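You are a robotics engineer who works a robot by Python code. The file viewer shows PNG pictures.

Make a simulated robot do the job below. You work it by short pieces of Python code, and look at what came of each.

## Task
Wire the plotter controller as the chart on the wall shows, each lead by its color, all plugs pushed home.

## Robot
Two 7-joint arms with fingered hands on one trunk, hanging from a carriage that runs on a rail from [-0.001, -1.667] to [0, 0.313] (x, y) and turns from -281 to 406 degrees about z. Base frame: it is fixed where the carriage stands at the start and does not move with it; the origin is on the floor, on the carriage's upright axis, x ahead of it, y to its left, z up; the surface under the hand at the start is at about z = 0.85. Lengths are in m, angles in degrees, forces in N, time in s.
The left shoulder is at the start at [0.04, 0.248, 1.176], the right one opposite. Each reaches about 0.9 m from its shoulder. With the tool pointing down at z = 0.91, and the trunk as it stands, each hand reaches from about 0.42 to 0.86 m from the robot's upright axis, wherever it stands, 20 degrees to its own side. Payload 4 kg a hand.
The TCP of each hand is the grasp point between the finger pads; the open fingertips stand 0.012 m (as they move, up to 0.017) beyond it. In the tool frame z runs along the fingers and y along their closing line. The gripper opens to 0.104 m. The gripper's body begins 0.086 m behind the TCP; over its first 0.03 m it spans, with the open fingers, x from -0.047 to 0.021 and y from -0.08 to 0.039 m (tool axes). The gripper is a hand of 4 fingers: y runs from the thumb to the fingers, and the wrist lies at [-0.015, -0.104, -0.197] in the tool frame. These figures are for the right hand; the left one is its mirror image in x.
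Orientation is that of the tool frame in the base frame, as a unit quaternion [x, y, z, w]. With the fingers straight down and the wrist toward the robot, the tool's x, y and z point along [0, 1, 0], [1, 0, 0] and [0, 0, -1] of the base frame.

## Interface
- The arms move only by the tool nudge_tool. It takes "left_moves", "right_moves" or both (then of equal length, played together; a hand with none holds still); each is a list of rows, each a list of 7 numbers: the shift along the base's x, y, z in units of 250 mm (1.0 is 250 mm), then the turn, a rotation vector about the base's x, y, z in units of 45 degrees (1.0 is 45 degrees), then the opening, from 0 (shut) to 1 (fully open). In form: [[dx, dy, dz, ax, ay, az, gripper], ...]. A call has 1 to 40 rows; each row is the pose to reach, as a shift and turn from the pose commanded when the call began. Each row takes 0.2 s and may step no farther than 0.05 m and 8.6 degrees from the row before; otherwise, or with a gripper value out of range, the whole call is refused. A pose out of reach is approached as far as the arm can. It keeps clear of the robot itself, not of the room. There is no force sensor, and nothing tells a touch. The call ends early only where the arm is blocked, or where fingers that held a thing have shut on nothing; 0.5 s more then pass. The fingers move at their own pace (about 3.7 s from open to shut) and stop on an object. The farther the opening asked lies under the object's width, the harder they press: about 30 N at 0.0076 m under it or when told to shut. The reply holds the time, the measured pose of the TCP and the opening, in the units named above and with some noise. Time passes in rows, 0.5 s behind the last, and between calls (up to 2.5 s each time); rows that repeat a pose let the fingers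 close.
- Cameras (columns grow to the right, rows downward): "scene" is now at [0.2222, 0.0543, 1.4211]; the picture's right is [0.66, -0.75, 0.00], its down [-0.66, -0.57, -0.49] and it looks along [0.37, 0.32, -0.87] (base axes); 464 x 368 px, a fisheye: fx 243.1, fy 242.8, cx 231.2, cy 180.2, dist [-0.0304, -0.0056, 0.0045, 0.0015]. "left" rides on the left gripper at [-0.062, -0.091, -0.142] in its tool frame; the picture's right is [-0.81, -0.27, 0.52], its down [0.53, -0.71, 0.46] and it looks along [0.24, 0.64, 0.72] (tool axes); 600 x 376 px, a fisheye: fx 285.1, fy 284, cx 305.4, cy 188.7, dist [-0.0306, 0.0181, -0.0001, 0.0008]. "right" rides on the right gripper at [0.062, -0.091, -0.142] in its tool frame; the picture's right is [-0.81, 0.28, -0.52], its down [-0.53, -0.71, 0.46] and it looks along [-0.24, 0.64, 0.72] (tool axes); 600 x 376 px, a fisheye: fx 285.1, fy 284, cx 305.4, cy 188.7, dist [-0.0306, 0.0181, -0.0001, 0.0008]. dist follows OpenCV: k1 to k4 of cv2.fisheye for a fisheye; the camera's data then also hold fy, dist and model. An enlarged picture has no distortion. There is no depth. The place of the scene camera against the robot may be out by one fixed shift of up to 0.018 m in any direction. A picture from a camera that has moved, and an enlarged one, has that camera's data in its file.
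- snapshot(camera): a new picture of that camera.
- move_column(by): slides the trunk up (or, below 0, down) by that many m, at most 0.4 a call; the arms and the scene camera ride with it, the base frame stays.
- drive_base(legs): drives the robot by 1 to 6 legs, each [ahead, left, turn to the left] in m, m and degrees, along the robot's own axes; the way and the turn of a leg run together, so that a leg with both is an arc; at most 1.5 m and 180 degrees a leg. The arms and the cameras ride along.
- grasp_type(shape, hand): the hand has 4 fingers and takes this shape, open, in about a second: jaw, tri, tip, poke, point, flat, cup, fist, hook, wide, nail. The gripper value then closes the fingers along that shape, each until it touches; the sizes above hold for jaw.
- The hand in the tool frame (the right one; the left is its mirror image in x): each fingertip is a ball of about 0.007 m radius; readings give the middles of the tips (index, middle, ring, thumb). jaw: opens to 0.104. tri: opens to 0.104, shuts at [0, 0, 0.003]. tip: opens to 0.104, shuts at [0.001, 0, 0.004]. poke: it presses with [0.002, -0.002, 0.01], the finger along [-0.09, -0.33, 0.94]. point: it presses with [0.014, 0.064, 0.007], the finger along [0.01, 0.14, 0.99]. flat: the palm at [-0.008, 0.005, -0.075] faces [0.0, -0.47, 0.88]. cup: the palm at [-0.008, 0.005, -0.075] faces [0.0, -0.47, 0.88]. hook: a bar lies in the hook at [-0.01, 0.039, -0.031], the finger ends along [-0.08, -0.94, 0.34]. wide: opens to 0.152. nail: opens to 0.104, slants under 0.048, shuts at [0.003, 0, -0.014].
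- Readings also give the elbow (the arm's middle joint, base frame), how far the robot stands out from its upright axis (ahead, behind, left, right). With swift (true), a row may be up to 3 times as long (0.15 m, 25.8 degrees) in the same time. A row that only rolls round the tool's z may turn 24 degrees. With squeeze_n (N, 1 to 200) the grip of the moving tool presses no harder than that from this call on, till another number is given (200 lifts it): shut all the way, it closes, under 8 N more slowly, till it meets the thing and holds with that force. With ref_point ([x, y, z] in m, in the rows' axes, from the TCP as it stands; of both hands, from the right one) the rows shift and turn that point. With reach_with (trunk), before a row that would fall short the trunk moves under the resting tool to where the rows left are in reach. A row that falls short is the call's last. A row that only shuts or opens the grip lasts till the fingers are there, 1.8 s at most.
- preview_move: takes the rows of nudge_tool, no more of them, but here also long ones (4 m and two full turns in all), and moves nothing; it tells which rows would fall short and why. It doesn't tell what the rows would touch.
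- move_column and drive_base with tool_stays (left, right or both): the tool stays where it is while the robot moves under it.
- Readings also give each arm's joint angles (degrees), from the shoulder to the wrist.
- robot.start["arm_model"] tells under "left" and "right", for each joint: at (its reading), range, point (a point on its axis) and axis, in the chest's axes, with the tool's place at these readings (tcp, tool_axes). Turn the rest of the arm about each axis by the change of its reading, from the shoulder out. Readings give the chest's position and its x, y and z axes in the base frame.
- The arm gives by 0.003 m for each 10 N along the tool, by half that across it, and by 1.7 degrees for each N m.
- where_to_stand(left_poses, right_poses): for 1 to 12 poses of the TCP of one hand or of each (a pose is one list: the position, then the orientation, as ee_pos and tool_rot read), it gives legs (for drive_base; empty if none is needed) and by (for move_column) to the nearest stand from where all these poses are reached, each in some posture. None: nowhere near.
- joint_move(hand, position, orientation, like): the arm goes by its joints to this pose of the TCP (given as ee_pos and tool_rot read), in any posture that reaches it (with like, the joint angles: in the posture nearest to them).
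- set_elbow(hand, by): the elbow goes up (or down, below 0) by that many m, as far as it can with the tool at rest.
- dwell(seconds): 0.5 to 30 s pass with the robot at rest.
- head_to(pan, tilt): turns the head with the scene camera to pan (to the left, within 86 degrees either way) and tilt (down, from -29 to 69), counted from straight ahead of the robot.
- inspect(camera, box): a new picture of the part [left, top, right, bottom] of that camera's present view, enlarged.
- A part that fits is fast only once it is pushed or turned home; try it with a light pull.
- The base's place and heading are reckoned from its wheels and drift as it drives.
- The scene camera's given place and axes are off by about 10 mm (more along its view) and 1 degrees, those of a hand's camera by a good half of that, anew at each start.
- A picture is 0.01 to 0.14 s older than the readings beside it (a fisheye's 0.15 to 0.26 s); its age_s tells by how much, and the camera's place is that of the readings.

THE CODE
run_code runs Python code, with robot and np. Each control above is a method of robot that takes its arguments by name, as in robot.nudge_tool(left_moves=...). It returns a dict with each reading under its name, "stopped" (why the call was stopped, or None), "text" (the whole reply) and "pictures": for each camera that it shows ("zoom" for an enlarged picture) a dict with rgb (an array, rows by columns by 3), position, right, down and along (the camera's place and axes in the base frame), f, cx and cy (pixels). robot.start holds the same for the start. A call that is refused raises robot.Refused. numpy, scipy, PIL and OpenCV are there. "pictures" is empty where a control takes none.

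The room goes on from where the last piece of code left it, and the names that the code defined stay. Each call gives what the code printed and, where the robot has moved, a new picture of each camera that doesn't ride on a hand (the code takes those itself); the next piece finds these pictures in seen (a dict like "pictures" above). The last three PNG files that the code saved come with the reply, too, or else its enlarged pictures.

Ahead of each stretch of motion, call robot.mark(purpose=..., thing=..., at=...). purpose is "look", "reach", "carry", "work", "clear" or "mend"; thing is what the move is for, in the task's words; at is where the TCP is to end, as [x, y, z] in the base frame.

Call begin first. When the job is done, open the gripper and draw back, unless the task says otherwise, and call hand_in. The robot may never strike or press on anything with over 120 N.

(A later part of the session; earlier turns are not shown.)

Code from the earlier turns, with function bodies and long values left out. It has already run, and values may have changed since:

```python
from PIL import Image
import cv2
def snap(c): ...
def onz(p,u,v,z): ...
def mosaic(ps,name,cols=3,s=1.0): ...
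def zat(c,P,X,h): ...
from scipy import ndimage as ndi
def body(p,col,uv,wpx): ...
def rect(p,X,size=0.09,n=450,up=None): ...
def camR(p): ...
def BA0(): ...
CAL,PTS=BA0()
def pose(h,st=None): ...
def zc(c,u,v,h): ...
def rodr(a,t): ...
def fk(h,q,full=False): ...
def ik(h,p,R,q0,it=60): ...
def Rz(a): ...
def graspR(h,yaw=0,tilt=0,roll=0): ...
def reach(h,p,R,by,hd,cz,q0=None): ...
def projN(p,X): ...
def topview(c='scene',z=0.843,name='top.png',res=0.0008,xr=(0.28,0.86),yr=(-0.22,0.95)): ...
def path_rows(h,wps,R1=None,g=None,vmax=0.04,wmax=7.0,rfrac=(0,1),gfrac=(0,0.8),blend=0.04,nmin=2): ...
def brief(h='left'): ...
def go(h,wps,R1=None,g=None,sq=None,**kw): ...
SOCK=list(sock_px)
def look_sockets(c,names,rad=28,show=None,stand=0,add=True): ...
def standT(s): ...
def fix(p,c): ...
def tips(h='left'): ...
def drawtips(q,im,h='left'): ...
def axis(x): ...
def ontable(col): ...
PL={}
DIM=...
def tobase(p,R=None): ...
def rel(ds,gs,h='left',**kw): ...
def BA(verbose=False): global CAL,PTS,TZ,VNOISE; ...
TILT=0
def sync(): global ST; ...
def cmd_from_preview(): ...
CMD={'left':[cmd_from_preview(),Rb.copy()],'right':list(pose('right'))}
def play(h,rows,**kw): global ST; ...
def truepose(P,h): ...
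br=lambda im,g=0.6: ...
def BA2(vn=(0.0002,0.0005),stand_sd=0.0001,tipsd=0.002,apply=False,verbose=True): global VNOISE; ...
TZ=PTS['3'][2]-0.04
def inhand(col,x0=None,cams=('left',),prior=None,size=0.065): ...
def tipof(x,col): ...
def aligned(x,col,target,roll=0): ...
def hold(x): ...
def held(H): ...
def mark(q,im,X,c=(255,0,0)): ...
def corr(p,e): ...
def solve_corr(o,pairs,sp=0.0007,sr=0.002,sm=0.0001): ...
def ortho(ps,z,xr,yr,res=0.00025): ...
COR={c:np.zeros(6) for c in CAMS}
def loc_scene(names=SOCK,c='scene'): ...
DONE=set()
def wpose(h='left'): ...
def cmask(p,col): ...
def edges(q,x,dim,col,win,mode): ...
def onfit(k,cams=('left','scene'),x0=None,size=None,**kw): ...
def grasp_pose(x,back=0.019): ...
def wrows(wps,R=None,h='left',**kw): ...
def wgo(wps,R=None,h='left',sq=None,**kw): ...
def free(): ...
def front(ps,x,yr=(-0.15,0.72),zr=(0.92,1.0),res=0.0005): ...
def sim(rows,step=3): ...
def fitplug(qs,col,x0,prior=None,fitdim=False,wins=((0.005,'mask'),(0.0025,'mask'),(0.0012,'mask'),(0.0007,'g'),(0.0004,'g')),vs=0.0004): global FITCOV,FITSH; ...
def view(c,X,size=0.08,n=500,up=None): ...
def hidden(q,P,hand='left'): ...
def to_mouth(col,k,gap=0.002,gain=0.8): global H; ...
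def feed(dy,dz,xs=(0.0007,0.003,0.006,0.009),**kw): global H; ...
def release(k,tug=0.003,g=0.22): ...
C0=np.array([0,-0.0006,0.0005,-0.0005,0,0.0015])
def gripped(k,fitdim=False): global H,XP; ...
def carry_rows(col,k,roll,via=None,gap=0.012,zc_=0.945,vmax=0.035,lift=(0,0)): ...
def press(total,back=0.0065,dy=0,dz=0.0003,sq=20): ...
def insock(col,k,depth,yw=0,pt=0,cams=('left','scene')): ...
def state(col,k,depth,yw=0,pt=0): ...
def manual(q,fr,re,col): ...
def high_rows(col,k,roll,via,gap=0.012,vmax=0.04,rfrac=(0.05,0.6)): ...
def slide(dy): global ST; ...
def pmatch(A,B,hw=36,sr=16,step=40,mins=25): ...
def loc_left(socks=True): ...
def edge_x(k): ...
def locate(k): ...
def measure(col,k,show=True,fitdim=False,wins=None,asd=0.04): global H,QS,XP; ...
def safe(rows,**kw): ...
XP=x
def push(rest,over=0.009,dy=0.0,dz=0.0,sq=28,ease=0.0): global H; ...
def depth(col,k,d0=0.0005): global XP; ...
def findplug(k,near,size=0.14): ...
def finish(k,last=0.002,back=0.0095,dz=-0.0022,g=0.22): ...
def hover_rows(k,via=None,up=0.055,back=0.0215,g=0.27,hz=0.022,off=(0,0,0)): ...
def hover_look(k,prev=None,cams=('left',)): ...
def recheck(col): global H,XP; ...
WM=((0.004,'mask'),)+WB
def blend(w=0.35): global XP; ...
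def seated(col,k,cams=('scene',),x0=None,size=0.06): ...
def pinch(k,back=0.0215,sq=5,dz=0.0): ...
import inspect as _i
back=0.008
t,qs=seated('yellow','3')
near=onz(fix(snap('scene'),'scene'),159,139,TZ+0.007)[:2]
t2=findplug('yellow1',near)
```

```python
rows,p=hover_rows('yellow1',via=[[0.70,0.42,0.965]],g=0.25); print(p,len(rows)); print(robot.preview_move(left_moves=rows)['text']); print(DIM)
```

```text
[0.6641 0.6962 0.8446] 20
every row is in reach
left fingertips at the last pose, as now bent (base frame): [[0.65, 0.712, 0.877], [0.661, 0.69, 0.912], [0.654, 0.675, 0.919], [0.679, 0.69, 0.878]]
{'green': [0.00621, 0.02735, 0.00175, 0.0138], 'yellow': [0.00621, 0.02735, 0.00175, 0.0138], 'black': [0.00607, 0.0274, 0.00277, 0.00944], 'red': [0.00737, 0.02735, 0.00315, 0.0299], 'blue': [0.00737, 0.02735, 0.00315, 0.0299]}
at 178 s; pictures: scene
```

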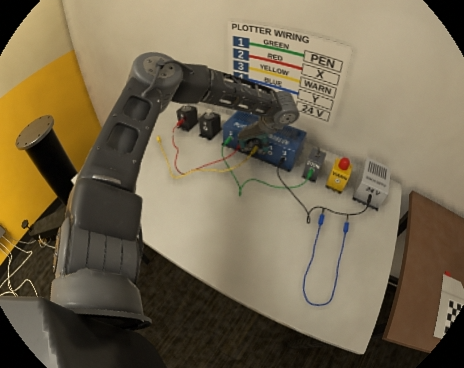

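```python
p,R=grasp_pose(PL['yellow1'],0.0215); print(TILT,'cam',p+R@np.array([-0.062,-0.091,-0.142]),'wrist',p+R@np.array([0.015,-0.104,-0.197]))
p_,R_=wpose();print('now cam',p_+R_@np.array([-0.062,-0.091,-0.142]))
q=view('scene',np.array([0.78,0.62,0.9]),0.3,800);im=br(q['rgb']).copy()
for z in (0.8514,0.9,0.93,0.95,0.97):
    for y in (0.632,0.692):
        u=projN(q,np.array([0.777,y,z]));cv2.drawMarker(im,(int(u[0]),int(u[1])),(255,0,255),0,7)
q2=view('scene',p_+R_@np.array([-0.03,-0.05,-0.1]),0.3,800)
mosaic([im,br(q2['rgb'])],'m.png')
```

```text
0 cam [0.7742 0.6924 0.9866] wrist [0.7392 0.6226 1.0416]
now cam [0.8268 0.2714 1.0311]
m.png tile 800 800
at 178 s; pictures: m.png
```

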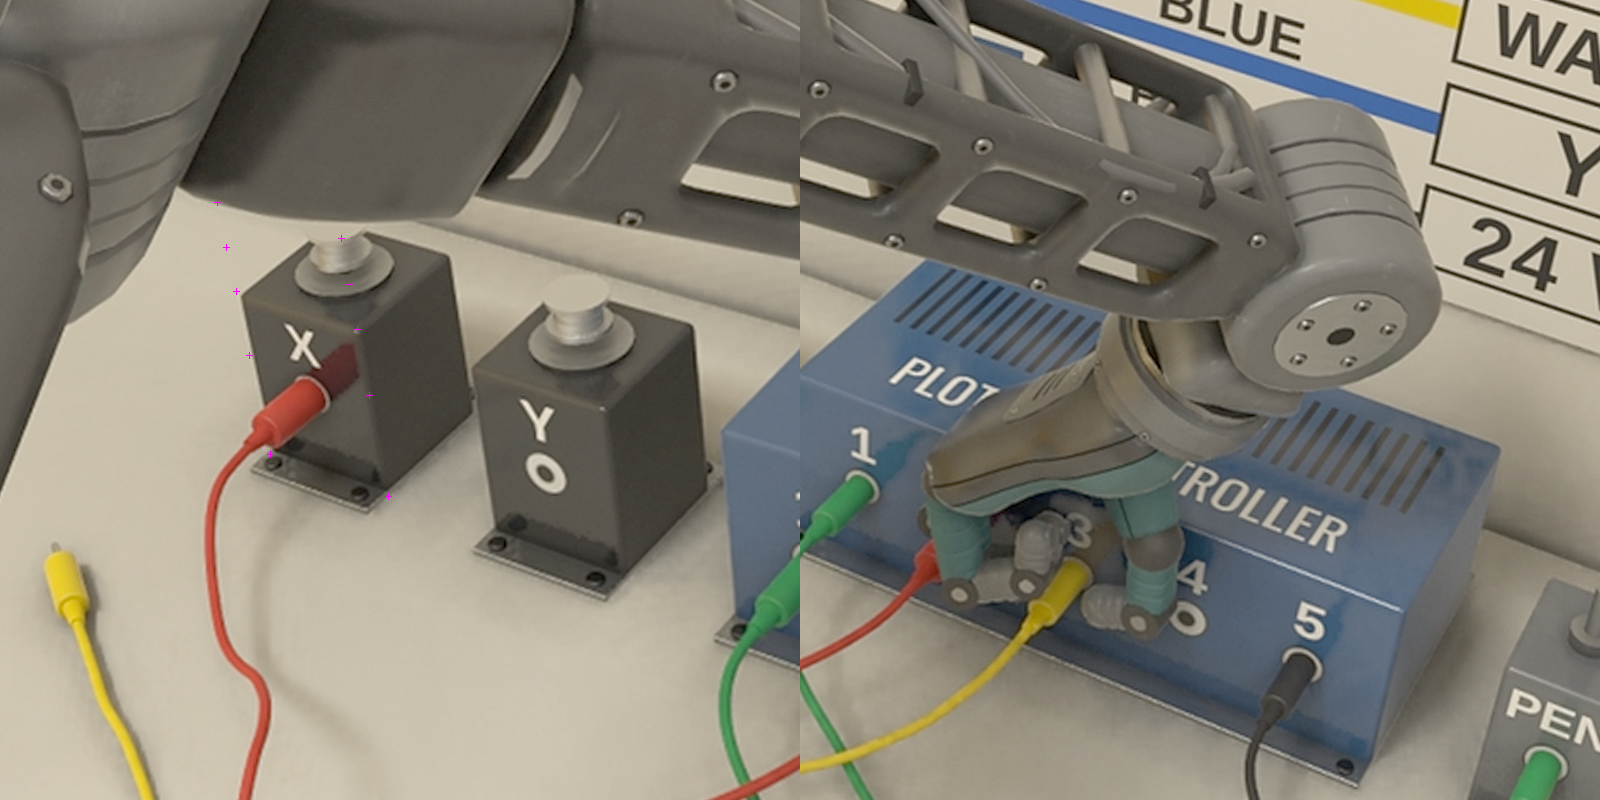

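```python
p,R=grasp_pose(PL['yellow1'],0.0215);p0=wpose()[0]
rows=wrows([p0+[-0.008,0,0.055],[0.70,0.42,0.955],p+[-0.003,-0.02,0.085],p+[0,0,0.022]],R,g=0.25,vmax=0.035,blend=0.03,rfrac=(0.12,0.85),gfrac=(0.25,0.35))
robot.mark(purpose='reach',thing='yellow lead, free plug',at=p.round(3).tolist());safe(rows)
```

```text
20 every row is in reach
t 183.0 stop None pos [0.6631, 0.698, 0.8637] w 0.0238 tips [-0.0024, 0.0203, -0.0136] [-0.0022, -0.0204, -0.0144] 
  q [14.3, 99.8, -64.8, 49.3, 106.7, -87.8, 136.7] elb [0.4366, 0.5226, 1.2068] chest [0.0004, 0.1448, 1.1767]
at 183 s; pictures: scene
```

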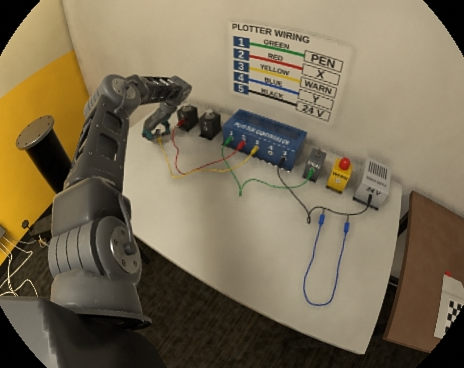

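```python
hover_look('yellow1',('yellow','3'))
```

```text
loc scene [-0.0345  0.0592 -0.0046  0.098   0.1746  0.021 ] {'Y': 0.01, '4': 0.01, 'WARN': 0.01}
yellow front [0.7765 0.3423 0.8914] yaw,pitch [-0.3 -0. ] sd [0.3 0.1 0.2] [0.4 0.8] edges [56] shift mm [[-0.0, -0.01]] 
SEAT 3 [0.1181 0.0139 0.0328]
yellow front [0.6796 0.7169 0.8587] yaw,pitch [54.1  0.2] sd [0.4 0.4 0.4] [0.3 0.5] edges [65] shift mm [[-0.25, -0.22]] 
m.png tile 480 480
[0.6637 0.7007 0.8654] [0.6647 0.6981 0.8446]
at 183 s; pictures: m.png
```

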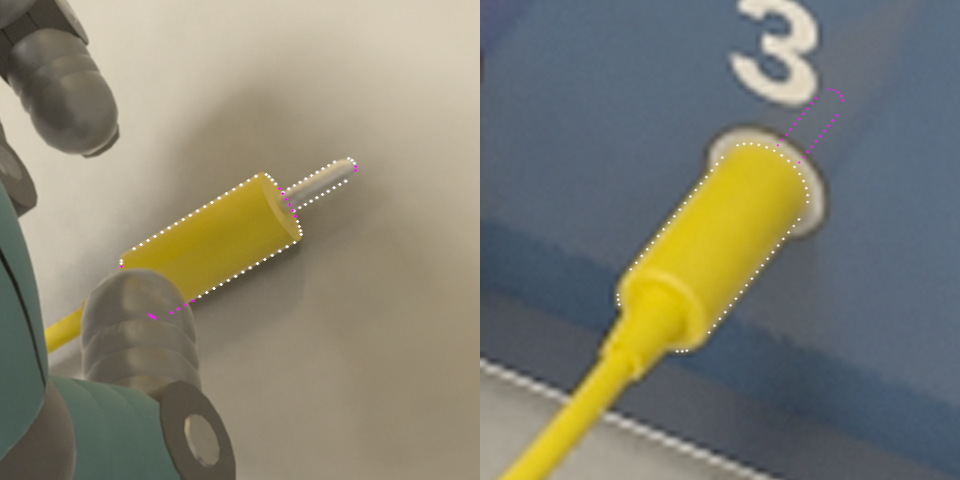

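```python
pinch('yellow1',dz=-0.0004)
```

```text
t 185.7 stop None pos [0.6639, 0.6967, 0.8423] w 0.0081 tips [-0.0021, 0.01, -0.0146] [-0.002, -0.0126, -0.0149] 
  q [14.1, 96.8, -64.3, 47.0, 105.7, -87.3, 137.4] elb [0.4387, 0.5206, 1.1897] chest [0.0005, 0.145, 1.1767]
at 186 s; pictures: scene
```

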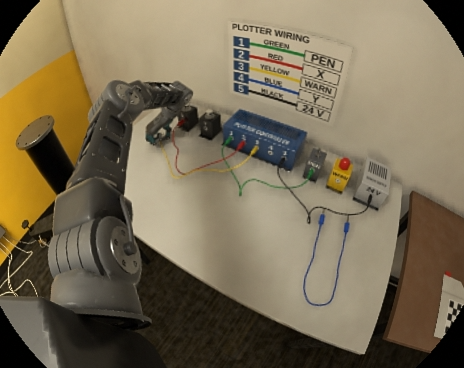

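```python
gripped('yellow1')
```

```text
yellow front [0.6816 0.7157 0.859 ] yaw,pitch [52.7  0.6] sd [0.4 0.4 0.4] [0.5 0.6] edges [60] shift mm [[-0.3, -0.31]] 
in hand (array([-0.0244, -0.0037, -0.0153]), array([-0.9995, -0.0308, -0.0062]))
m.png tile 640 640
at 186 s; pictures: m.png
```

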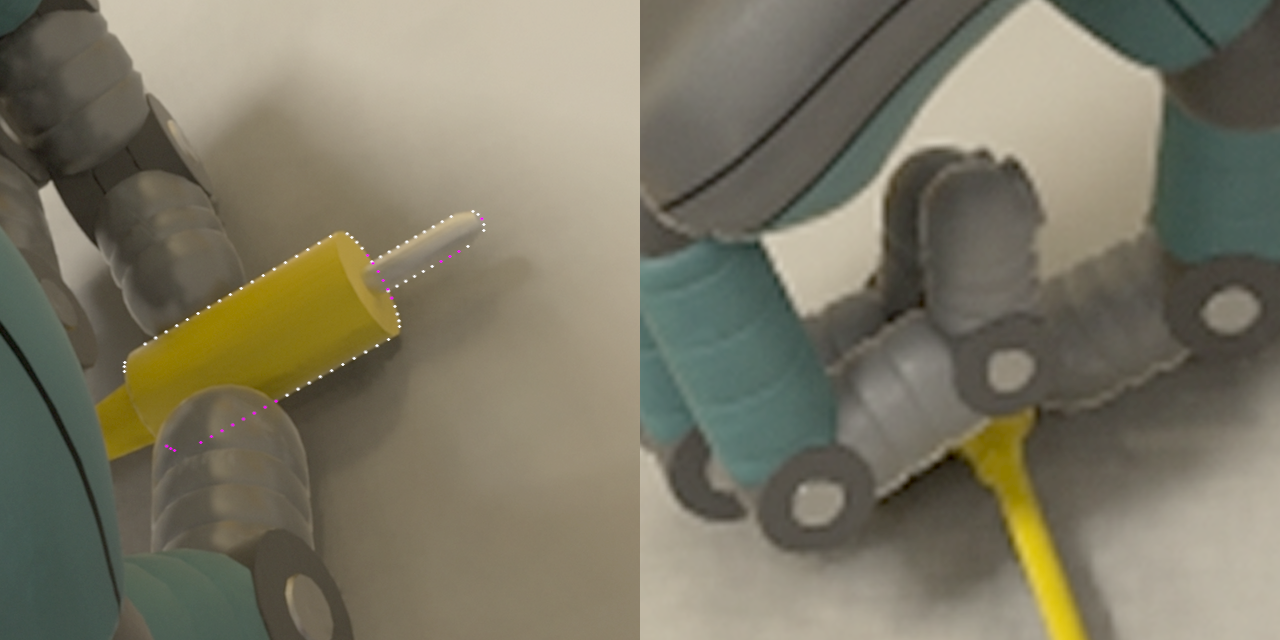

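```python
p,R=aligned(XP,'yellow',PTS['WARN']-[0.012,0,0],-18);p0=wpose()[0]
robot.mark(purpose='carry',thing='yellow lead, plug to the WARN socket',at=p.round(3).tolist())
rows=wrows([p0+[0,0,0.06],[0.63,0.55,1.03],[0.675,0.32,1.08]],R,vmax=0.035,blend=0.05,rfrac=(0.12,1),wmax=8)
if safe(rows,squeeze_n=9): slide(-0.2)
```

```text
19 every row is in reach
t 189.8 stop None pos [0.6753, 0.3172, 1.0785] w 0.0061 tips [-0.0039, 0.0091, -0.0131] [-0.002, -0.0126, -0.0149] 
  q [11.9, 123.3, -19.8, 101.1, 108.1, -93.8, 135.2] elb [0.3927, 0.4968, 1.3486] chest [0.0003, 0.1447, 1.1772]
t 191.7 stop None pos [0.6749, 0.118, 1.078] w 0.0061 tips [-0.0039, 0.0091, -0.0131] [-0.0024, -0.0132, -0.0157] 
  q [12.0, 123.3, -19.9, 101.2, 108.1, -93.7, 135.2] elb [0.391, 0.2961, 1.3491] chest [-0.0004, -0.0547, 1.1771]
[0.7141, -0.7, 0.0003]
at 192 s; pictures: scene
```

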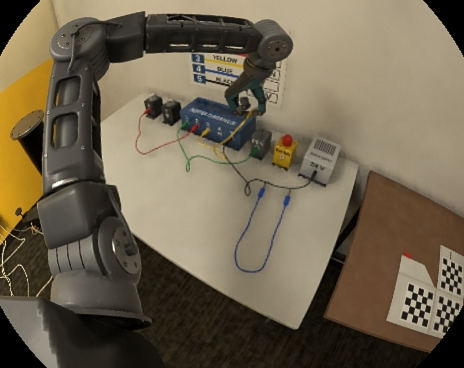

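```python
t=recheck('yellow');mosaic([t,br(view('scene',np.array([0.68,0.22,0.92]),0.5,640)['rgb'])],'m.png')
```

```text
yellow front [0.6995 0.1217 1.093 ] yaw,pitch [-0.4 -0.1] sd [0.4 0.4 0.4] [0.3 1. ] edges [63] shift mm [[0.14, -0.07]] 
(array([-0.0244, -0.0037, -0.0153]), array([-0.9995, -0.0308, -0.0062])) (array([-0.0235, -0.0026, -0.0136]), array([-0.9995, -0.0324, -0.0025]))
m.png tile 640 640
at 193 s; pictures: m.png
```

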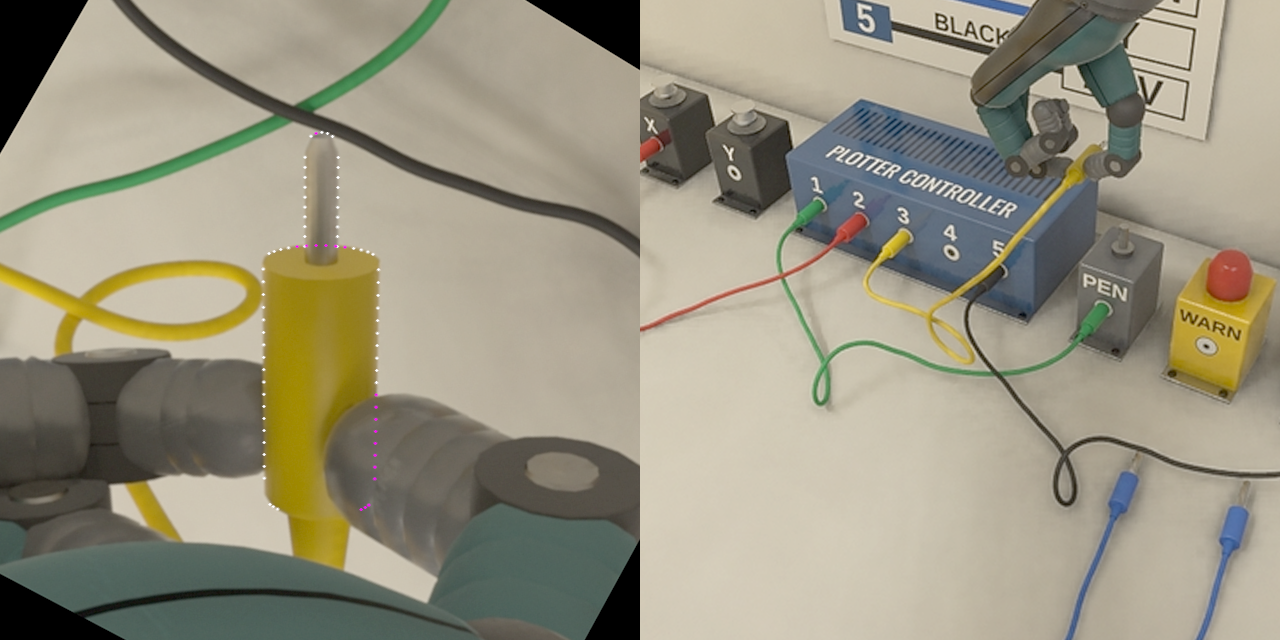

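```python
p,R=aligned(XP,'yellow',PTS['WARN']-[0.012,0,0]);safe(wrows([p+[-0.025,0.025,0.055],p-[0.012,0,0],p],R,vmax=0.03,blend=0.035))
```

```text
10 every row is in reach
t 196.6 stop None pos [0.7256, 0.0489, 0.8773] w 0.0061 tips [-0.0046, 0.0087, -0.0137] [-0.0024, -0.0132, -0.0157] 
  q [-40.4, 115.9, 9.7, 88.8, 101.4, -74.9, 144.2] elb [0.4894, 0.2174, 1.2671] chest [-0.0005, -0.0548, 1.1767]
at 197 s; pictures: scene
```

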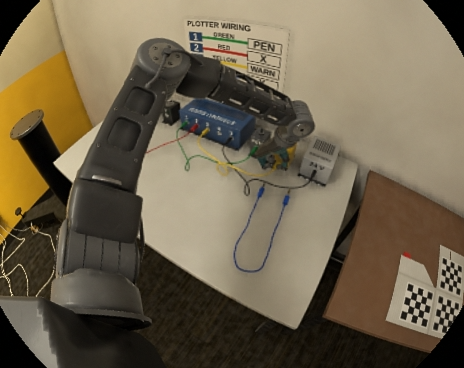

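```python
measure('yellow','WARN',wins=WM)
```

```text
loc scene [ 0.0494  0.0236  0.0004 -0.2828 -0.2225 -0.0235] {'Y': 0.0, '4': 0.01}
loc left: nothing
edge [0.7794 0.7794 0.7793 0.7792 0.7792]
yellow front [0.7492 0.0511 0.8901] yaw,pitch [-2.1  0.4] sd [0.1 0.1 0.2] [0.2 0.7] edges [64, 52] shift mm [[-0.38, 0.03], [0.05, -0.05]] 
in hand (array([-0.0234, -0.0034, -0.0129]), array([-0.9978, -0.0661, -0.0033])) change mm [ 0.0591 -0.8472  0.6982] 
TIP-SOCKET mm [-13.5992  -1.6374  -1.1864] pred [-13.551   -0.1776  -0.9271] FRONT-SOCKET [-27.3898  -1.1393  -1.2927] lag [-4.4053 -3.2623  0.0408]
m.png tile 640 640
at 197 s; pictures: m.png
```

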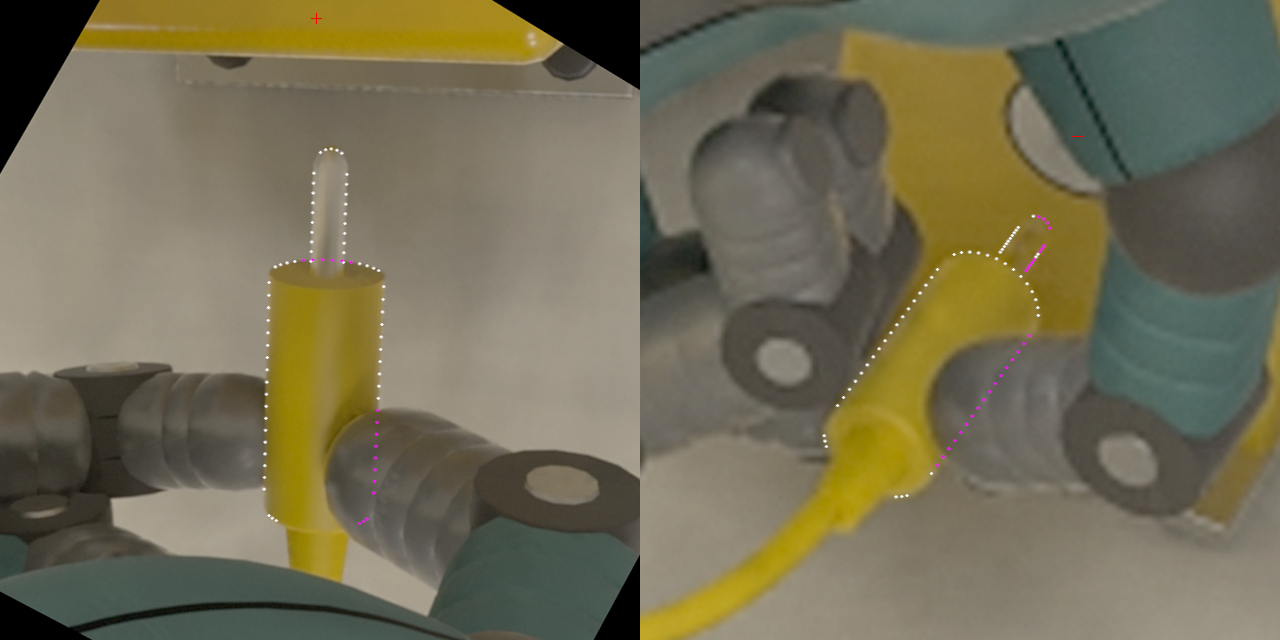

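```python
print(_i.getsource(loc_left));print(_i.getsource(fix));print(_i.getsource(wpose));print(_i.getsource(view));print(COR,C0,PTS['WARN'])
def rect(c,cen,sx,sy,res=0.0001,size=None):
    q=view(c,np.array(cen),size or max(sx,sy)*1.3,900);xs=cen[0]+np.arange(sx/2,-sx/2,-res);ys=cen[1]+np.arange(sy/2,-sy/2,-res)
    G=np.stack(list(np.meshgrid(xs,ys,indexing='ij'))+[np.full((len(xs),len(ys)),cen[2])],-1);uv=projN(q,G).astype(np.float32)
    return cv2.remap(np.asarray(q['rgb']).astype(np.uint8),uv[...,0],uv[...,1],cv2.INTER_CUBIC),xs,ys
y0=PTS['WARN'][1];out=[]
for c,z,x in (('left',0.928,0.785),('left',TZ+0.003,0.77)):
    im,xs,ys=rect(c,[x,y0,z],0.04,0.1);im=br(im).copy()
    for k in range(0,1000,50): cv2.line(im,(k,0),(k,12 if k!=500 else 400),(255,0,255),1)
    out.append(im)
Image.fromarray(np.vstack(out)).save('m.png')
```

```text
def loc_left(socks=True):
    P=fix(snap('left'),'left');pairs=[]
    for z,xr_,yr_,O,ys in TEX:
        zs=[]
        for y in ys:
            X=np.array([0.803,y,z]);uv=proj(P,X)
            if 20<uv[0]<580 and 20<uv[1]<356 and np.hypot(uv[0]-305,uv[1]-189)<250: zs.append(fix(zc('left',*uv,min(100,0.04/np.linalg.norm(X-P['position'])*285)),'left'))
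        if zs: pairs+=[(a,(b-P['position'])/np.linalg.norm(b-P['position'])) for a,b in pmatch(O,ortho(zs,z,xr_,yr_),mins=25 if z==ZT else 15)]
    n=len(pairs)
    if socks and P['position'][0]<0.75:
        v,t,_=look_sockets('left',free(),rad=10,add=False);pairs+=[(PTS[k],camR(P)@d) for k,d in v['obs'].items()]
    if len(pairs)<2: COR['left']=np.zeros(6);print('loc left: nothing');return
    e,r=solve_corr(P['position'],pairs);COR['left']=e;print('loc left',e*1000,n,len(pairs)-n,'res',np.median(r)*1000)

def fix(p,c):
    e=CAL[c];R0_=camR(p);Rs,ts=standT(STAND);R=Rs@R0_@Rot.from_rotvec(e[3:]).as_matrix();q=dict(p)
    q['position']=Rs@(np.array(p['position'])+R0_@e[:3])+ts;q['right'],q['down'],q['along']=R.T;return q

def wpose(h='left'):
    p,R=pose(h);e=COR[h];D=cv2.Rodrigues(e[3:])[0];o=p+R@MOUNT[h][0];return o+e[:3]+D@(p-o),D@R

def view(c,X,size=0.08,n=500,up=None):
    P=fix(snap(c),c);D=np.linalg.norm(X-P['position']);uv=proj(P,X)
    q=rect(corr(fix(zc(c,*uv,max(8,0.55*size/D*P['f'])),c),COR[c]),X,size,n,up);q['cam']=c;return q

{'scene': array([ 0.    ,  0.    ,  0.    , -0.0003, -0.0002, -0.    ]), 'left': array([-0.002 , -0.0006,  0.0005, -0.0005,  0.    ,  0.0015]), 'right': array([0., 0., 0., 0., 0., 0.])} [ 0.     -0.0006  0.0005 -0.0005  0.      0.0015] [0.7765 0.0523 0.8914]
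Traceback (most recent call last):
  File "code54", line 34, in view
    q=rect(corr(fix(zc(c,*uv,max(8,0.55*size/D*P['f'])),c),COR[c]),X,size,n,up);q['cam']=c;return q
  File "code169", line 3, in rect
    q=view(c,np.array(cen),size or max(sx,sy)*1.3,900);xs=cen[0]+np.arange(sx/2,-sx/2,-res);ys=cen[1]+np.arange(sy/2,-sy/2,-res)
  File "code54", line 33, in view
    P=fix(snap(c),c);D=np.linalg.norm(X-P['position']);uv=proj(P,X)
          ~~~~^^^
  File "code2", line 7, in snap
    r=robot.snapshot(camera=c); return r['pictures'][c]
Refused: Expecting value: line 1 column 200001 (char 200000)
at 197 s; pictures: 1639_zoom.png
```

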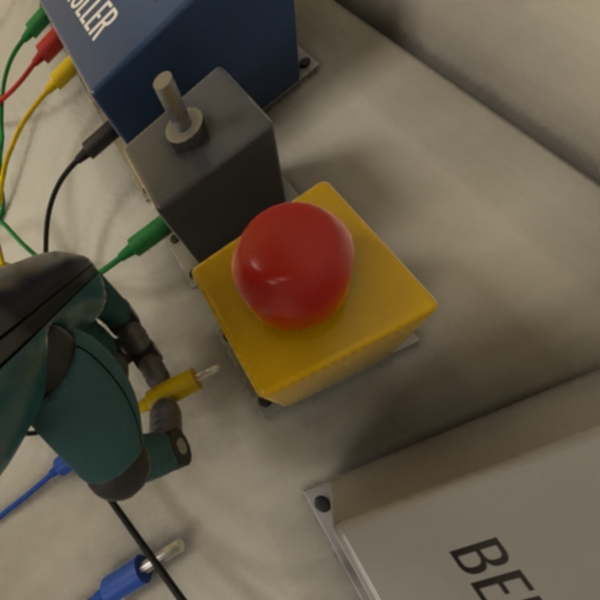

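```python
import linecache,ast
plane_view=rect
for i in range(1,169):
    s=''.join(linecache.getlines('code%d'%i))
    if 'def rect(' in s:
        for nd in ast.parse(s).body:
            if isinstance(nd,ast.FunctionDef) and nd.name=='rect': src=ast.get_source_segment(s,nd);print(i,src)
exec(src)
```

```text
6 def rect(p,X,size=0.09,n=450,up=None):
    """re-aim a pinhole picture straight at X"""
    o=np.array(p['position']);a=np.array(X)-o;D=np.linalg.norm(a);a/=D
    dn=np.array(p['down']) if up is None else -np.array(up,float)
    r=np.cross(dn,a);r/=np.linalg.norm(r);dn=np.cross(a,r);f=n*D/size;c=(n-1)/2
    Rs=np.array([p['right'],p['down'],p['along']]);Rn=np.array([r,dn,a])
    Ks=np.array([[p['f'],0,p['cx']],[0,p['f'],p['cy']],[0,0,1]]);Kn=np.array([[f,0,c],[0,f,c],[0,0,1]])
    Hm=Ks@Rs@Rn.T@np.linalg.inv(Kn)
    im=cv2.warpPerspective(np.asarray(p['rgb']).astype(np.uint8),Hm,(n,n),flags=cv2.INTER_CUBIC|cv2.WARP_INVERSE_MAP)
    return dict(rgb=im,position=o,right=r,down=dn,along=a,f=f,cx=c,cy=c)
at 197 s; pictures: none, as the robot has not moved
```

```python
y0=PTS['WARN'][1];outs=[]
for c,z,x,sx in (('left',0.928,0.80,0.07),('left',TZ+0.003,0.77,0.03),('scene',TZ+0.003,0.77,0.03)):
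    im,xs_,ys_=plane_view(c,[x,y0,z],sx,0.1);im=br(im).copy()
    for k in range(0,1000,50): cv2.line(im,(k,0),(k,12 if k!=500 else 900),(255,0,255),1)
    outs.append(im[:,:1000])
Image.fromarray(np.vstack(outs)).save('m.png')
```

```text
at 197 s; pictures: m.png
```

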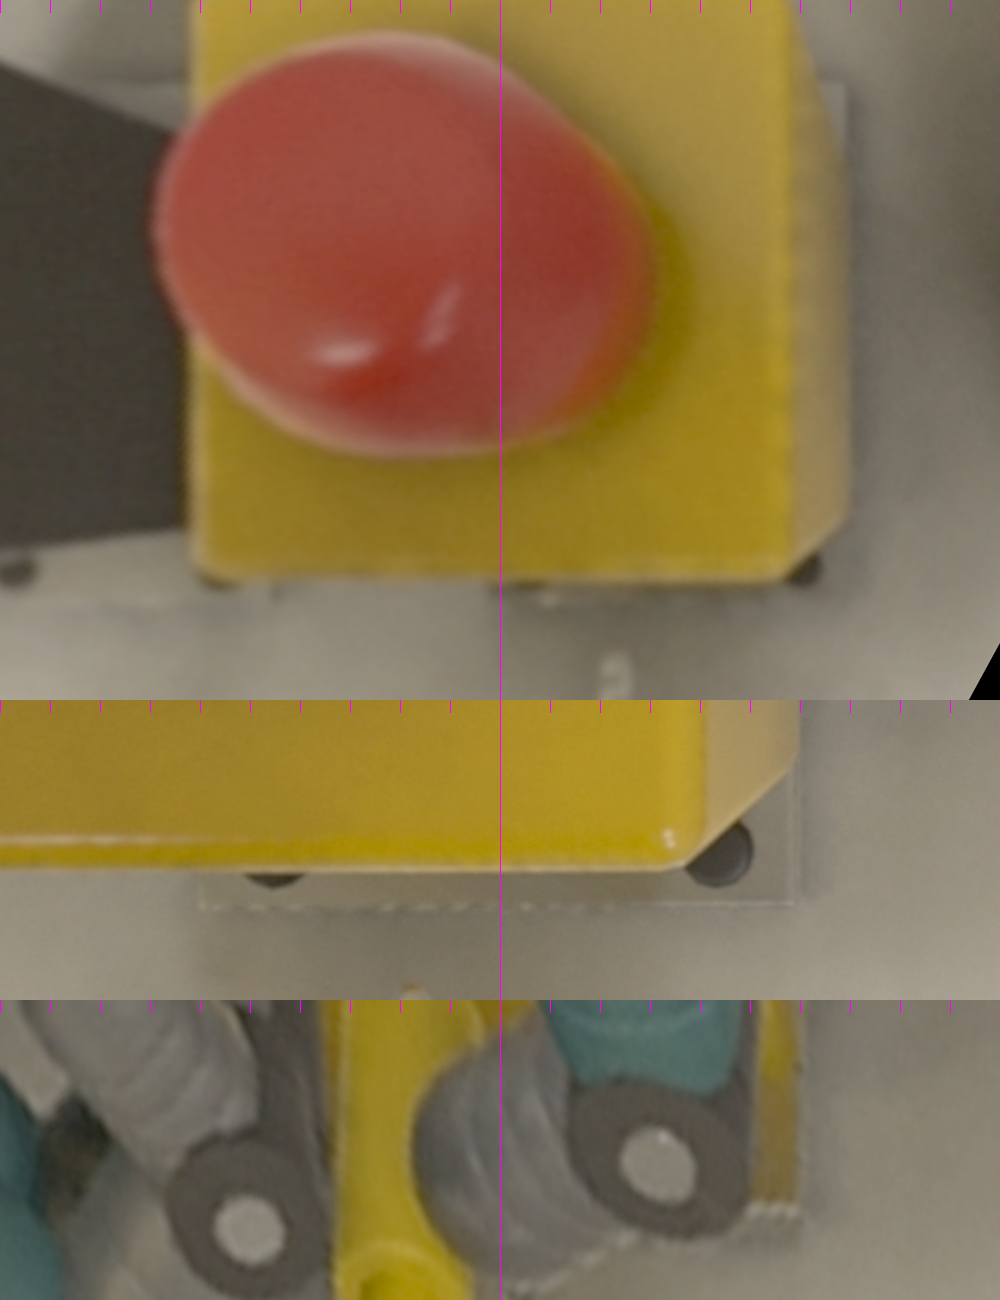

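```python
def prof_y(X,half,xr,ch):
    q=view('left',np.array(X),0.03,500);ys=X[1]+np.arange(-half,half,0.00005);G=np.stack(list(np.meshgrid(X[0]+np.linspace(-xr,xr,15),ys,indexing='ij'))+[np.full((15,len(ys)),X[2])],-1);uv=projN(q,G)
    pr=ndi.map_coordinates(q['rgb'][...,ch].astype(float),[uv[...,1],uv[...,0]],order=1).mean(0);return ys,ndi.gaussian_filter1d(pr,3,order=1)
def edge_y(k):
    y0=PTS[k][1]
    ys,g=prof_y([0.785,y0+0.03,0.928],0.004,0.002,0);a=ys[g.argmin()]-y0-0.03
    ys,g=prof_y([0.785,y0-0.03,0.928],0.004,0.002,2);b=ys[g.argmin()]-y0+0.03
    ys,g=prof_y([0.770,y0-0.0255,TZ+0.003],0.003,0.0006,1);c=ys[g.argmin()]-y0+0.0255
    print('edge y mm',a*1000,b*1000,c*1000);return (a+b)/4+c/2
def locate(k):
    sync();loc_scene([s for s in SOCK if s not in DONE and s!=k]);loc_left();vs=np.ones((2,2))*0.00012
    if k in ('X','Y','WARN','PEN'):
        got=COR['left'].any()
        if not got: COR['left']=C0.copy()
        e=edge_x(k);vs[0,0]=0.0004 if got else 0.001
        if e is not None: COR['left'][0]+=PTS[k][0]+0.00075-e
        elif not got: vs[0,1]=0.001
        if k=='WARN': COR['left'][1]-=edge_y(k);vs[0,0]=0.00025
    return vs
measure('yellow','WARN',wins=WM)
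```

```text
loc scene [ 0.0432  0.0073  0.0064 -0.2689 -0.2219 -0.0171] {'Y': 0.0, '4': 0.0}
loc left: nothing
edge [0.7794 0.7794 0.7792 0.7792 0.7792]
edge y mm 0.1499999999999696 0.39999999999997327 0.05000000000000837
yellow front [0.7492 0.0511 0.8901] yaw,pitch [-2.1  0.5] sd [0.1 0.1 0.2] [0.2 0.7] edges [64, 55] shift mm [[-0.19, 0.03], [0.09, -0.03]] 
in hand (array([-0.0234, -0.0032, -0.013 ]), array([-0.9977, -0.067 , -0.0047])) change mm [ 0.0736 -0.6646  0.6473] 
TIP-SOCKET mm [-13.5691  -1.6169  -1.1698] pred [-13.501   -0.3401  -0.9271] FRONT-SOCKET [-27.3593  -1.1129  -1.299 ] lag [-4.4553 -3.0998  0.0408]
m.png tile 640 640
at 197 s; pictures: m.png
```

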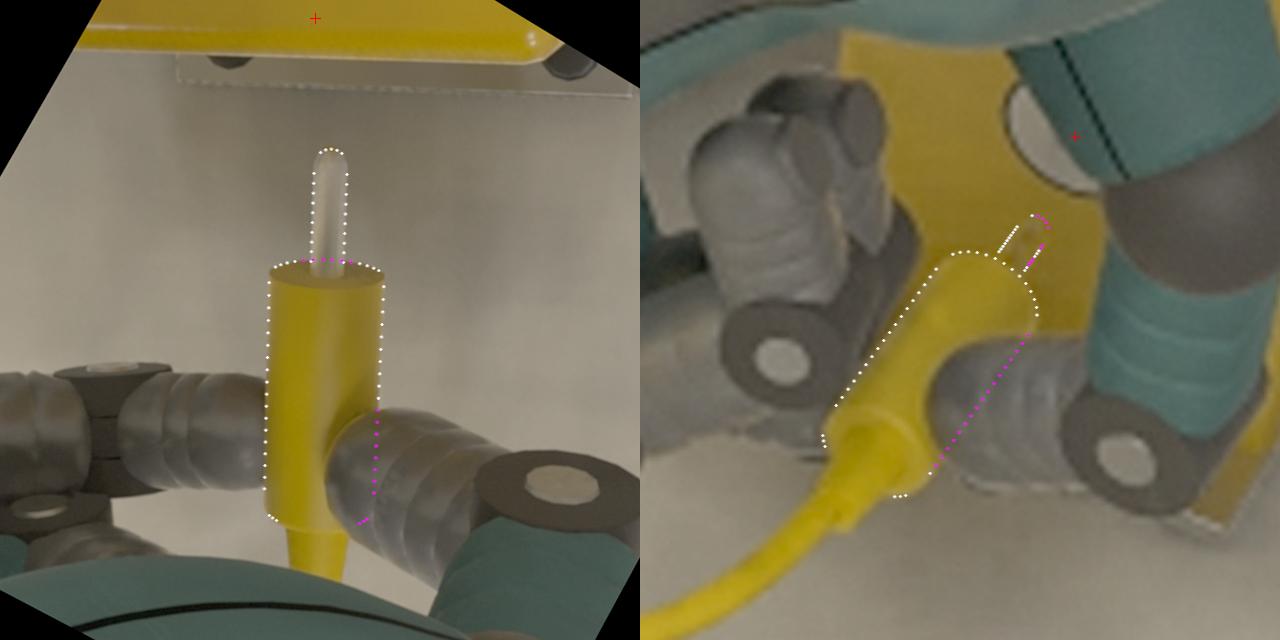

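```python
to_mouth('yellow','WARN',gap=0.0025)
```

```text
shift [11.0158  0.5247  1.4496]
t 197.6 stop None pos [0.7359, 0.0504, 0.8798] w 0.0061 tips [-0.0046, 0.0087, -0.0137] [-0.0024, -0.0132, -0.0157] 
  q [-42.9, 117.0, 11.4, 85.7, 103.5, -75.1, 144.1] elb [0.4927, 0.2109, 1.2684] chest [-0.0005, -0.0549, 1.1767]
at 198 s; pictures: scene
```

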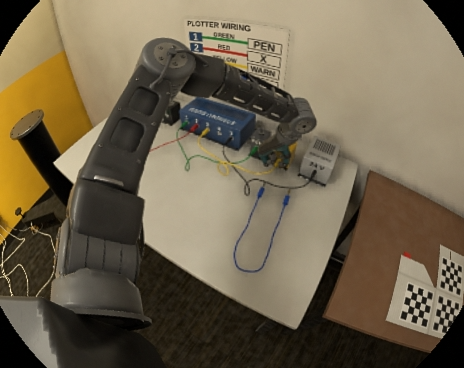

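```python
measure('yellow','WARN',wins=WM,asd=0.02)
```

```text
loc scene [ 0.0661  0.1582 -0.0117 -0.0098 -0.2412  0.1542] {'Y': 0.01, '4': 0.01}
loc left: nothing
edge [0.7771 0.7771 0.7769 0.7768 0.7768]
edge y mm -0.6000000000000172 -0.10000000000002368 2.350000000000015
yellow front [0.7612 0.0518 0.8924] yaw,pitch [-0.1  0. ] sd [0.1 0.1 0.2] [0.2 0.6] edges [43, 62] shift mm [[0.83, 0.04], [-0.1, -0.17]] 
in hand (array([-0.0236, -0.0025, -0.0137]), array([-0.9978, -0.0663,  0.0032])) change mm [-0.1795  0.6712 -0.7756] 
TIP-SOCKET mm [-1.5308 -0.4829  0.9874] pred [-1.6643 -1.3422  0.5601] FRONT-SOCKET [-15.3308  -0.4641   0.9807] lag [-5.3901 -1.4694 -0.2818]
m.png tile 640 640
at 198 s; pictures: m.png
```

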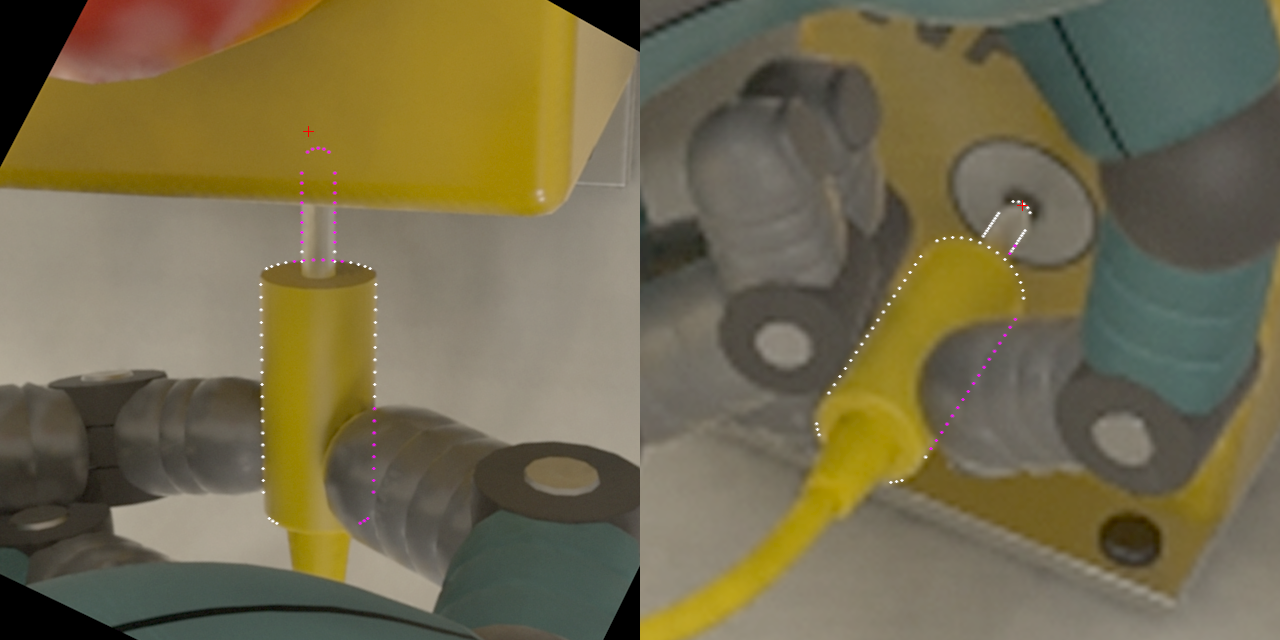

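```python
def edge_y(k):
    y0=PTS[k][1]
    ys,g=prof_y([0.785,y0+0.03,0.928],0.004,0.002,0);a=ys[g.argmin()]-y0-0.03
    ys,g=prof_y([0.785,y0-0.03,0.928],0.004,0.002,2);b=ys[g.argmin()]-y0+0.03
    print('edge y mm',a*1000,b*1000);return (a+b)/2
measure('yellow','WARN',wins=WM,asd=0.02)
```

```text
loc scene [ 0.066   0.1567 -0.0108 -0.0113 -0.2454  0.1565] {'Y': 0.01, '4': 0.01}
loc left: nothing
edge [0.7771 0.7771 0.7769 0.7768 0.7768]
edge y mm -0.6000000000000172 -0.10000000000002368
yellow front [0.7613 0.0521 0.8924] yaw,pitch [-0.1  0.1] sd [0.1 0.1 0.2] [0.2 0.6] edges [43, 64] shift mm [[-0.11, 0.04], [0.08, -0.05]] 
in hand (array([-0.0236, -0.0035, -0.0134]), array([-0.9977, -0.068 ,  0.0016])) change mm [-0.1824 -0.2961 -0.4602] 
TIP-SOCKET mm [-1.4642 -0.1634  1.0065] pred [-1.6643  0.0078  0.5601] FRONT-SOCKET [-15.2641  -0.1293   0.9716] lag [-5.3901 -2.8194 -0.2818]
m.png tile 640 640
at 198 s; pictures: m.png
```

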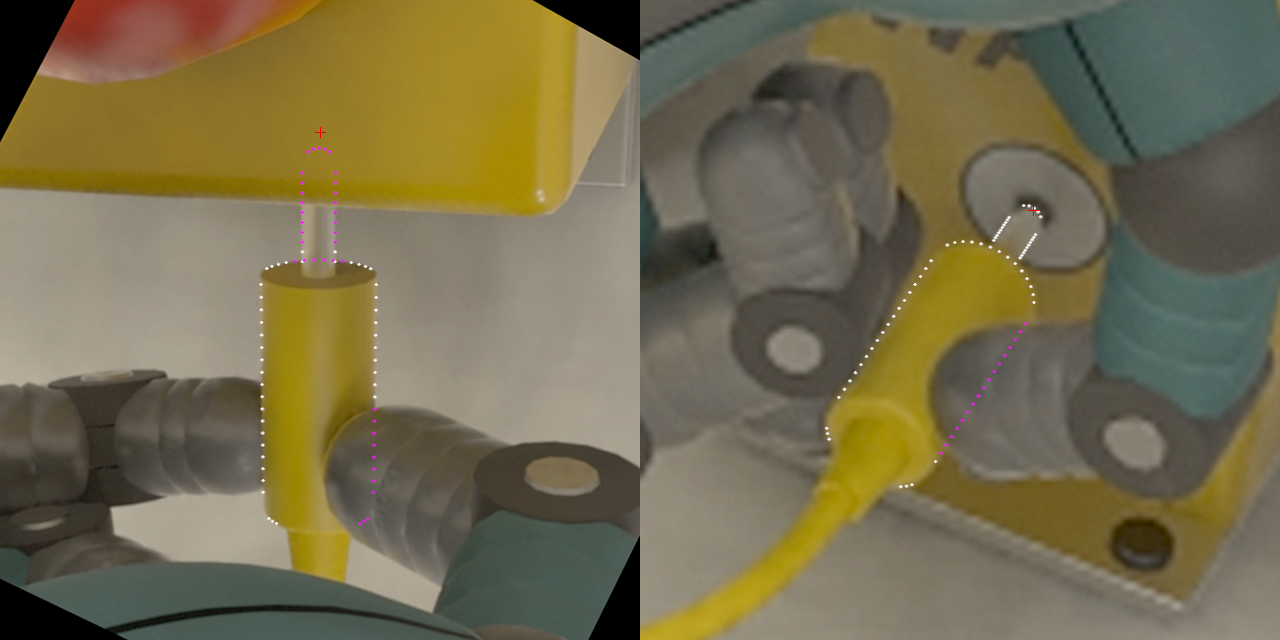

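```python
feed(0.1,-1.0,xs=(0.0002,0.002,0.005,0.008))
```

```text
t 198.8 stop None pos [0.7427, 0.0491, 0.8775] w 0.0061 tips [-0.0037, 0.0088, -0.0123] [-0.0024, -0.0132, -0.0157] 
  q [-44.9, 117.6, 12.4, 83.6, 104.3, -74.8, 142.9] elb [0.494, 0.2054, 1.2673] chest [-0.001, -0.0541, 1.1757]
at 199 s; pictures: scene
```

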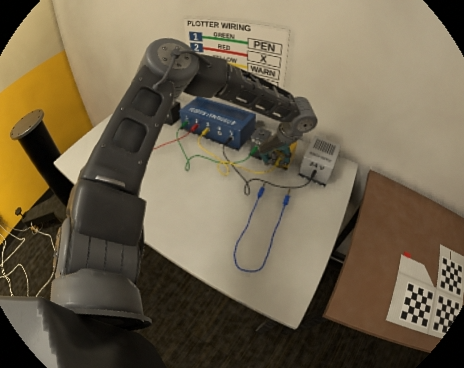

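```python
measure('yellow','WARN',wins=WM,asd=0.03)
```

```text
loc scene [ 0.0314  0.0053  0.036   0.1403 -0.3042 -0.0771] {'4': 0.0}
loc left: nothing
edge [0.7781 0.7782 0.7778 0.7778 0.7778]
edge y mm -0.45000000000001983 0.34999999999997533
yellow front [0.7668 0.0525 0.8907] yaw,pitch [0.4 0.3] sd [0.2 0.1 0.3] [0.3 1. ] edges [23, 59] shift mm [[-0.29, 0.02], [0.08, 0.0]] 
in hand (array([-0.0231, -0.0039, -0.0138]), array([-0.9982, -0.0602, -0.0038])) change mm [ 0.4428 -0.3532 -0.3953] 
TIP-SOCKET mm [ 4.0383  0.3606 -0.639 ] pred [ 4.4592  0.4805 -1.1674] FRONT-SOCKET [-9.7612  0.2693 -0.719 ] lag [-3.3203 -3.3754  0.9131]
m.png tile 640 640
at 199 s; pictures: m.png
```

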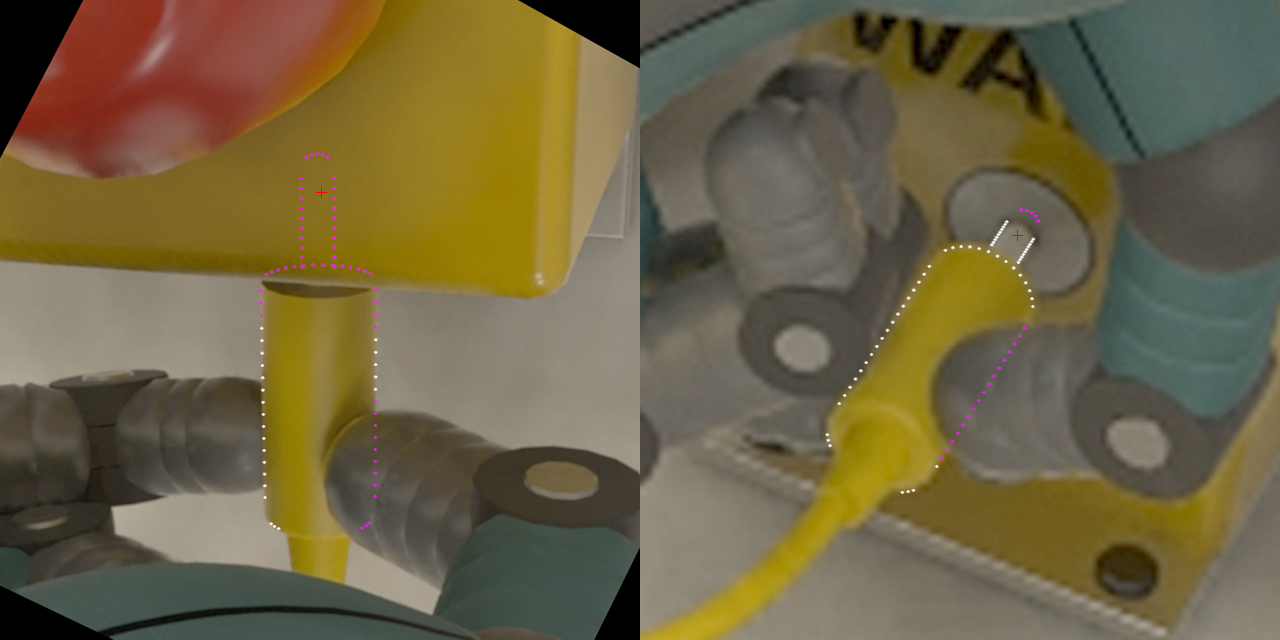

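```python
push(0.0102, over=0.0085, dz=0.0005)
```

```text
t 200.4 stop None pos [0.7543, 0.0491, 0.8768] w 0.0056 tips [-0.0039, 0.0091, -0.0138] [-0.0002, -0.0112, -0.0159] 
  q [-48.4, 119.3, 14.5, 79.1, 106.5, -75.0, 140.0] elb [0.4992, 0.1922, 1.2614] chest [-0.0023, -0.0551, 1.1764]
at 200 s; pictures: scene
```

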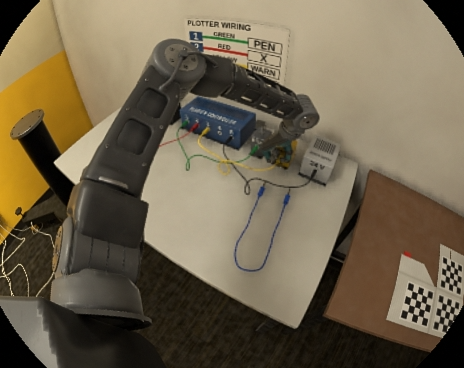

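```python
locate('WARN');t,qs=seated('yellow','WARN');mosaic(t+[br(qs[0]['rgb'])],'m.png');print((CMD['left'][0]-wpose()[0])*1000)
```

```text
loc scene [ 0.1713 -0.0077  0.1698  0.5146 -1.5393 -0.5889] {'4': 0.0}
loc left: nothing
edge [0.7793 0.7793 0.7792 0.7792 0.7791]
edge y mm -0.2000000000000196 2.9999999999999574
yellow front [0.7767 0.0522 0.8914] yaw,pitch [-0.2 -0.7] sd [0.3 0.1 0.2] [0.4 0.9] edges [37] shift mm [[0.01, 0.01]] 
SEAT WARN [ 0.125  -0.0215 -0.0136]
m.png tile 600 600
[ 4.014  -2.5184  3.1117]
at 200 s; pictures: m.png
```

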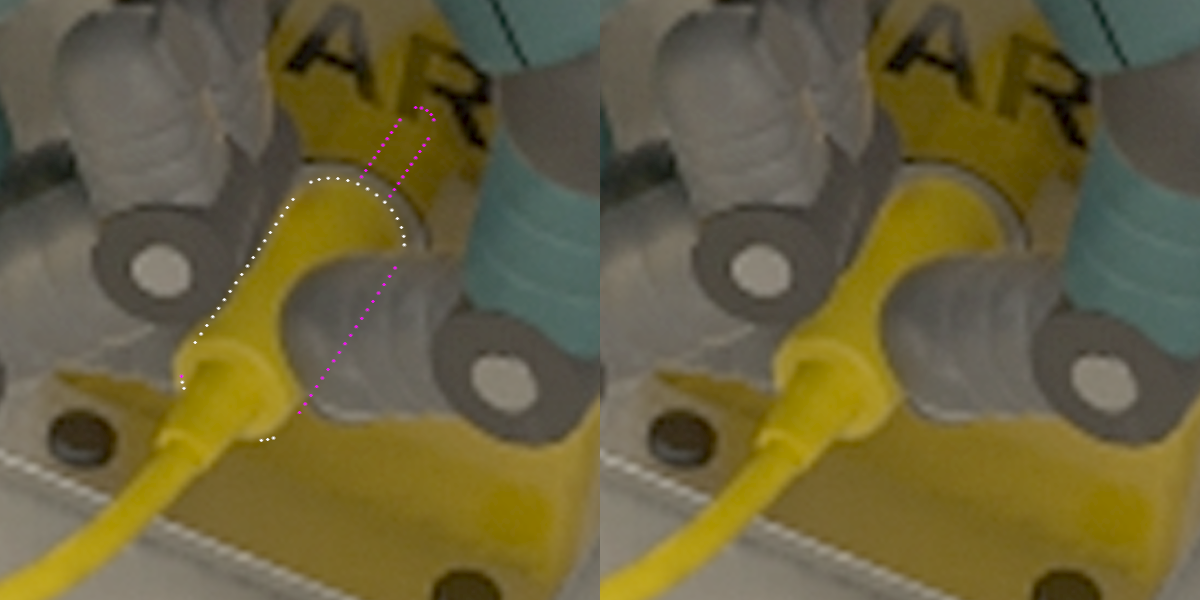

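```python
finish('WARN',last=0,back=0.0098,g=0.22)
```

```text
t 201.2 stop None pos [0.7527, 0.0496, 0.8776] w 0.0055 tips [-0.0039, 0.0091, -0.0138] [-0.0005, -0.0109, -0.016] 
  q [-47.1, 118.6, 13.8, 80.9, 105.6, -74.7, 141.3] elb [0.4997, 0.1984, 1.265] chest [-0.0005, -0.0554, 1.1768]
t 202.5 stop None pos [0.7536, 0.0498, 0.8776] w 0.0234 tips [-0.0018, 0.0192, -0.0133] [-0.0024, -0.0191, -0.0154] 
  q [-47.2, 118.7, 13.8, 80.7, 105.7, -74.8, 141.0] elb [0.4997, 0.1984, 1.265] chest [-0.0003, -0.0554, 1.1768]
at 202 s; pictures: scene
```

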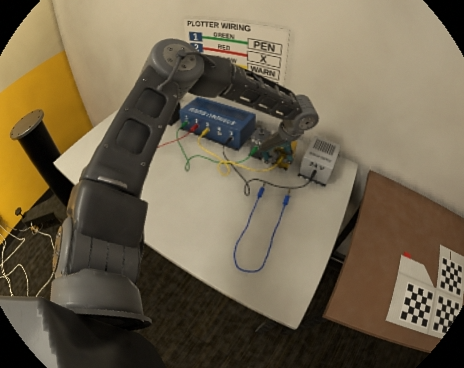

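```python
sync();loc_scene(free());t,qs=seated('yellow','WARN')
t2=onfit('blue0',('scene',));t3=onfit('blue1',('scene',));mosaic(t+[cv2.resize(br(i),(600,600)) for i in t2+t3],'m.png');topview(z=TZ+0.004);print(PL['blue0'],PL['blue1'])
```

```text
loc scene [ 0.0062  0.0238  0.0236  0.1824 -0.1353  0.0884] {'4': 0.0}
yellow front [0.7768 0.0524 0.8914] yaw,pitch [ 0.  -0.6] sd [0.3 0.1 0.2] [0.4 0.9] edges [47] shift mm [[-0.05, -0.03]] 
SEAT WARN [0.2731 0.1663 0.0285]
blue front [0.6521 0.057  0.8585] yaw,pitch [7.9 0.3] sd [0.6 0.4 0.5] [0.2 0.5] edges [76] shift mm [[-0.01, 0.1]] 
blue front [ 0.6636 -0.0224  0.8584] yaw,pitch [8.1 0.1] sd [0.6 0.4 0.5] [0.1 0.4] edges [81] shift mm [[-0.04, 0.13]] 
m.png tile 600 600
[0.6521 0.057  0.8585 0.1373 0.005 ] [ 0.6636 -0.0224  0.8584  0.141   0.0026]
at 202 s; pictures: m.png, top.png
```

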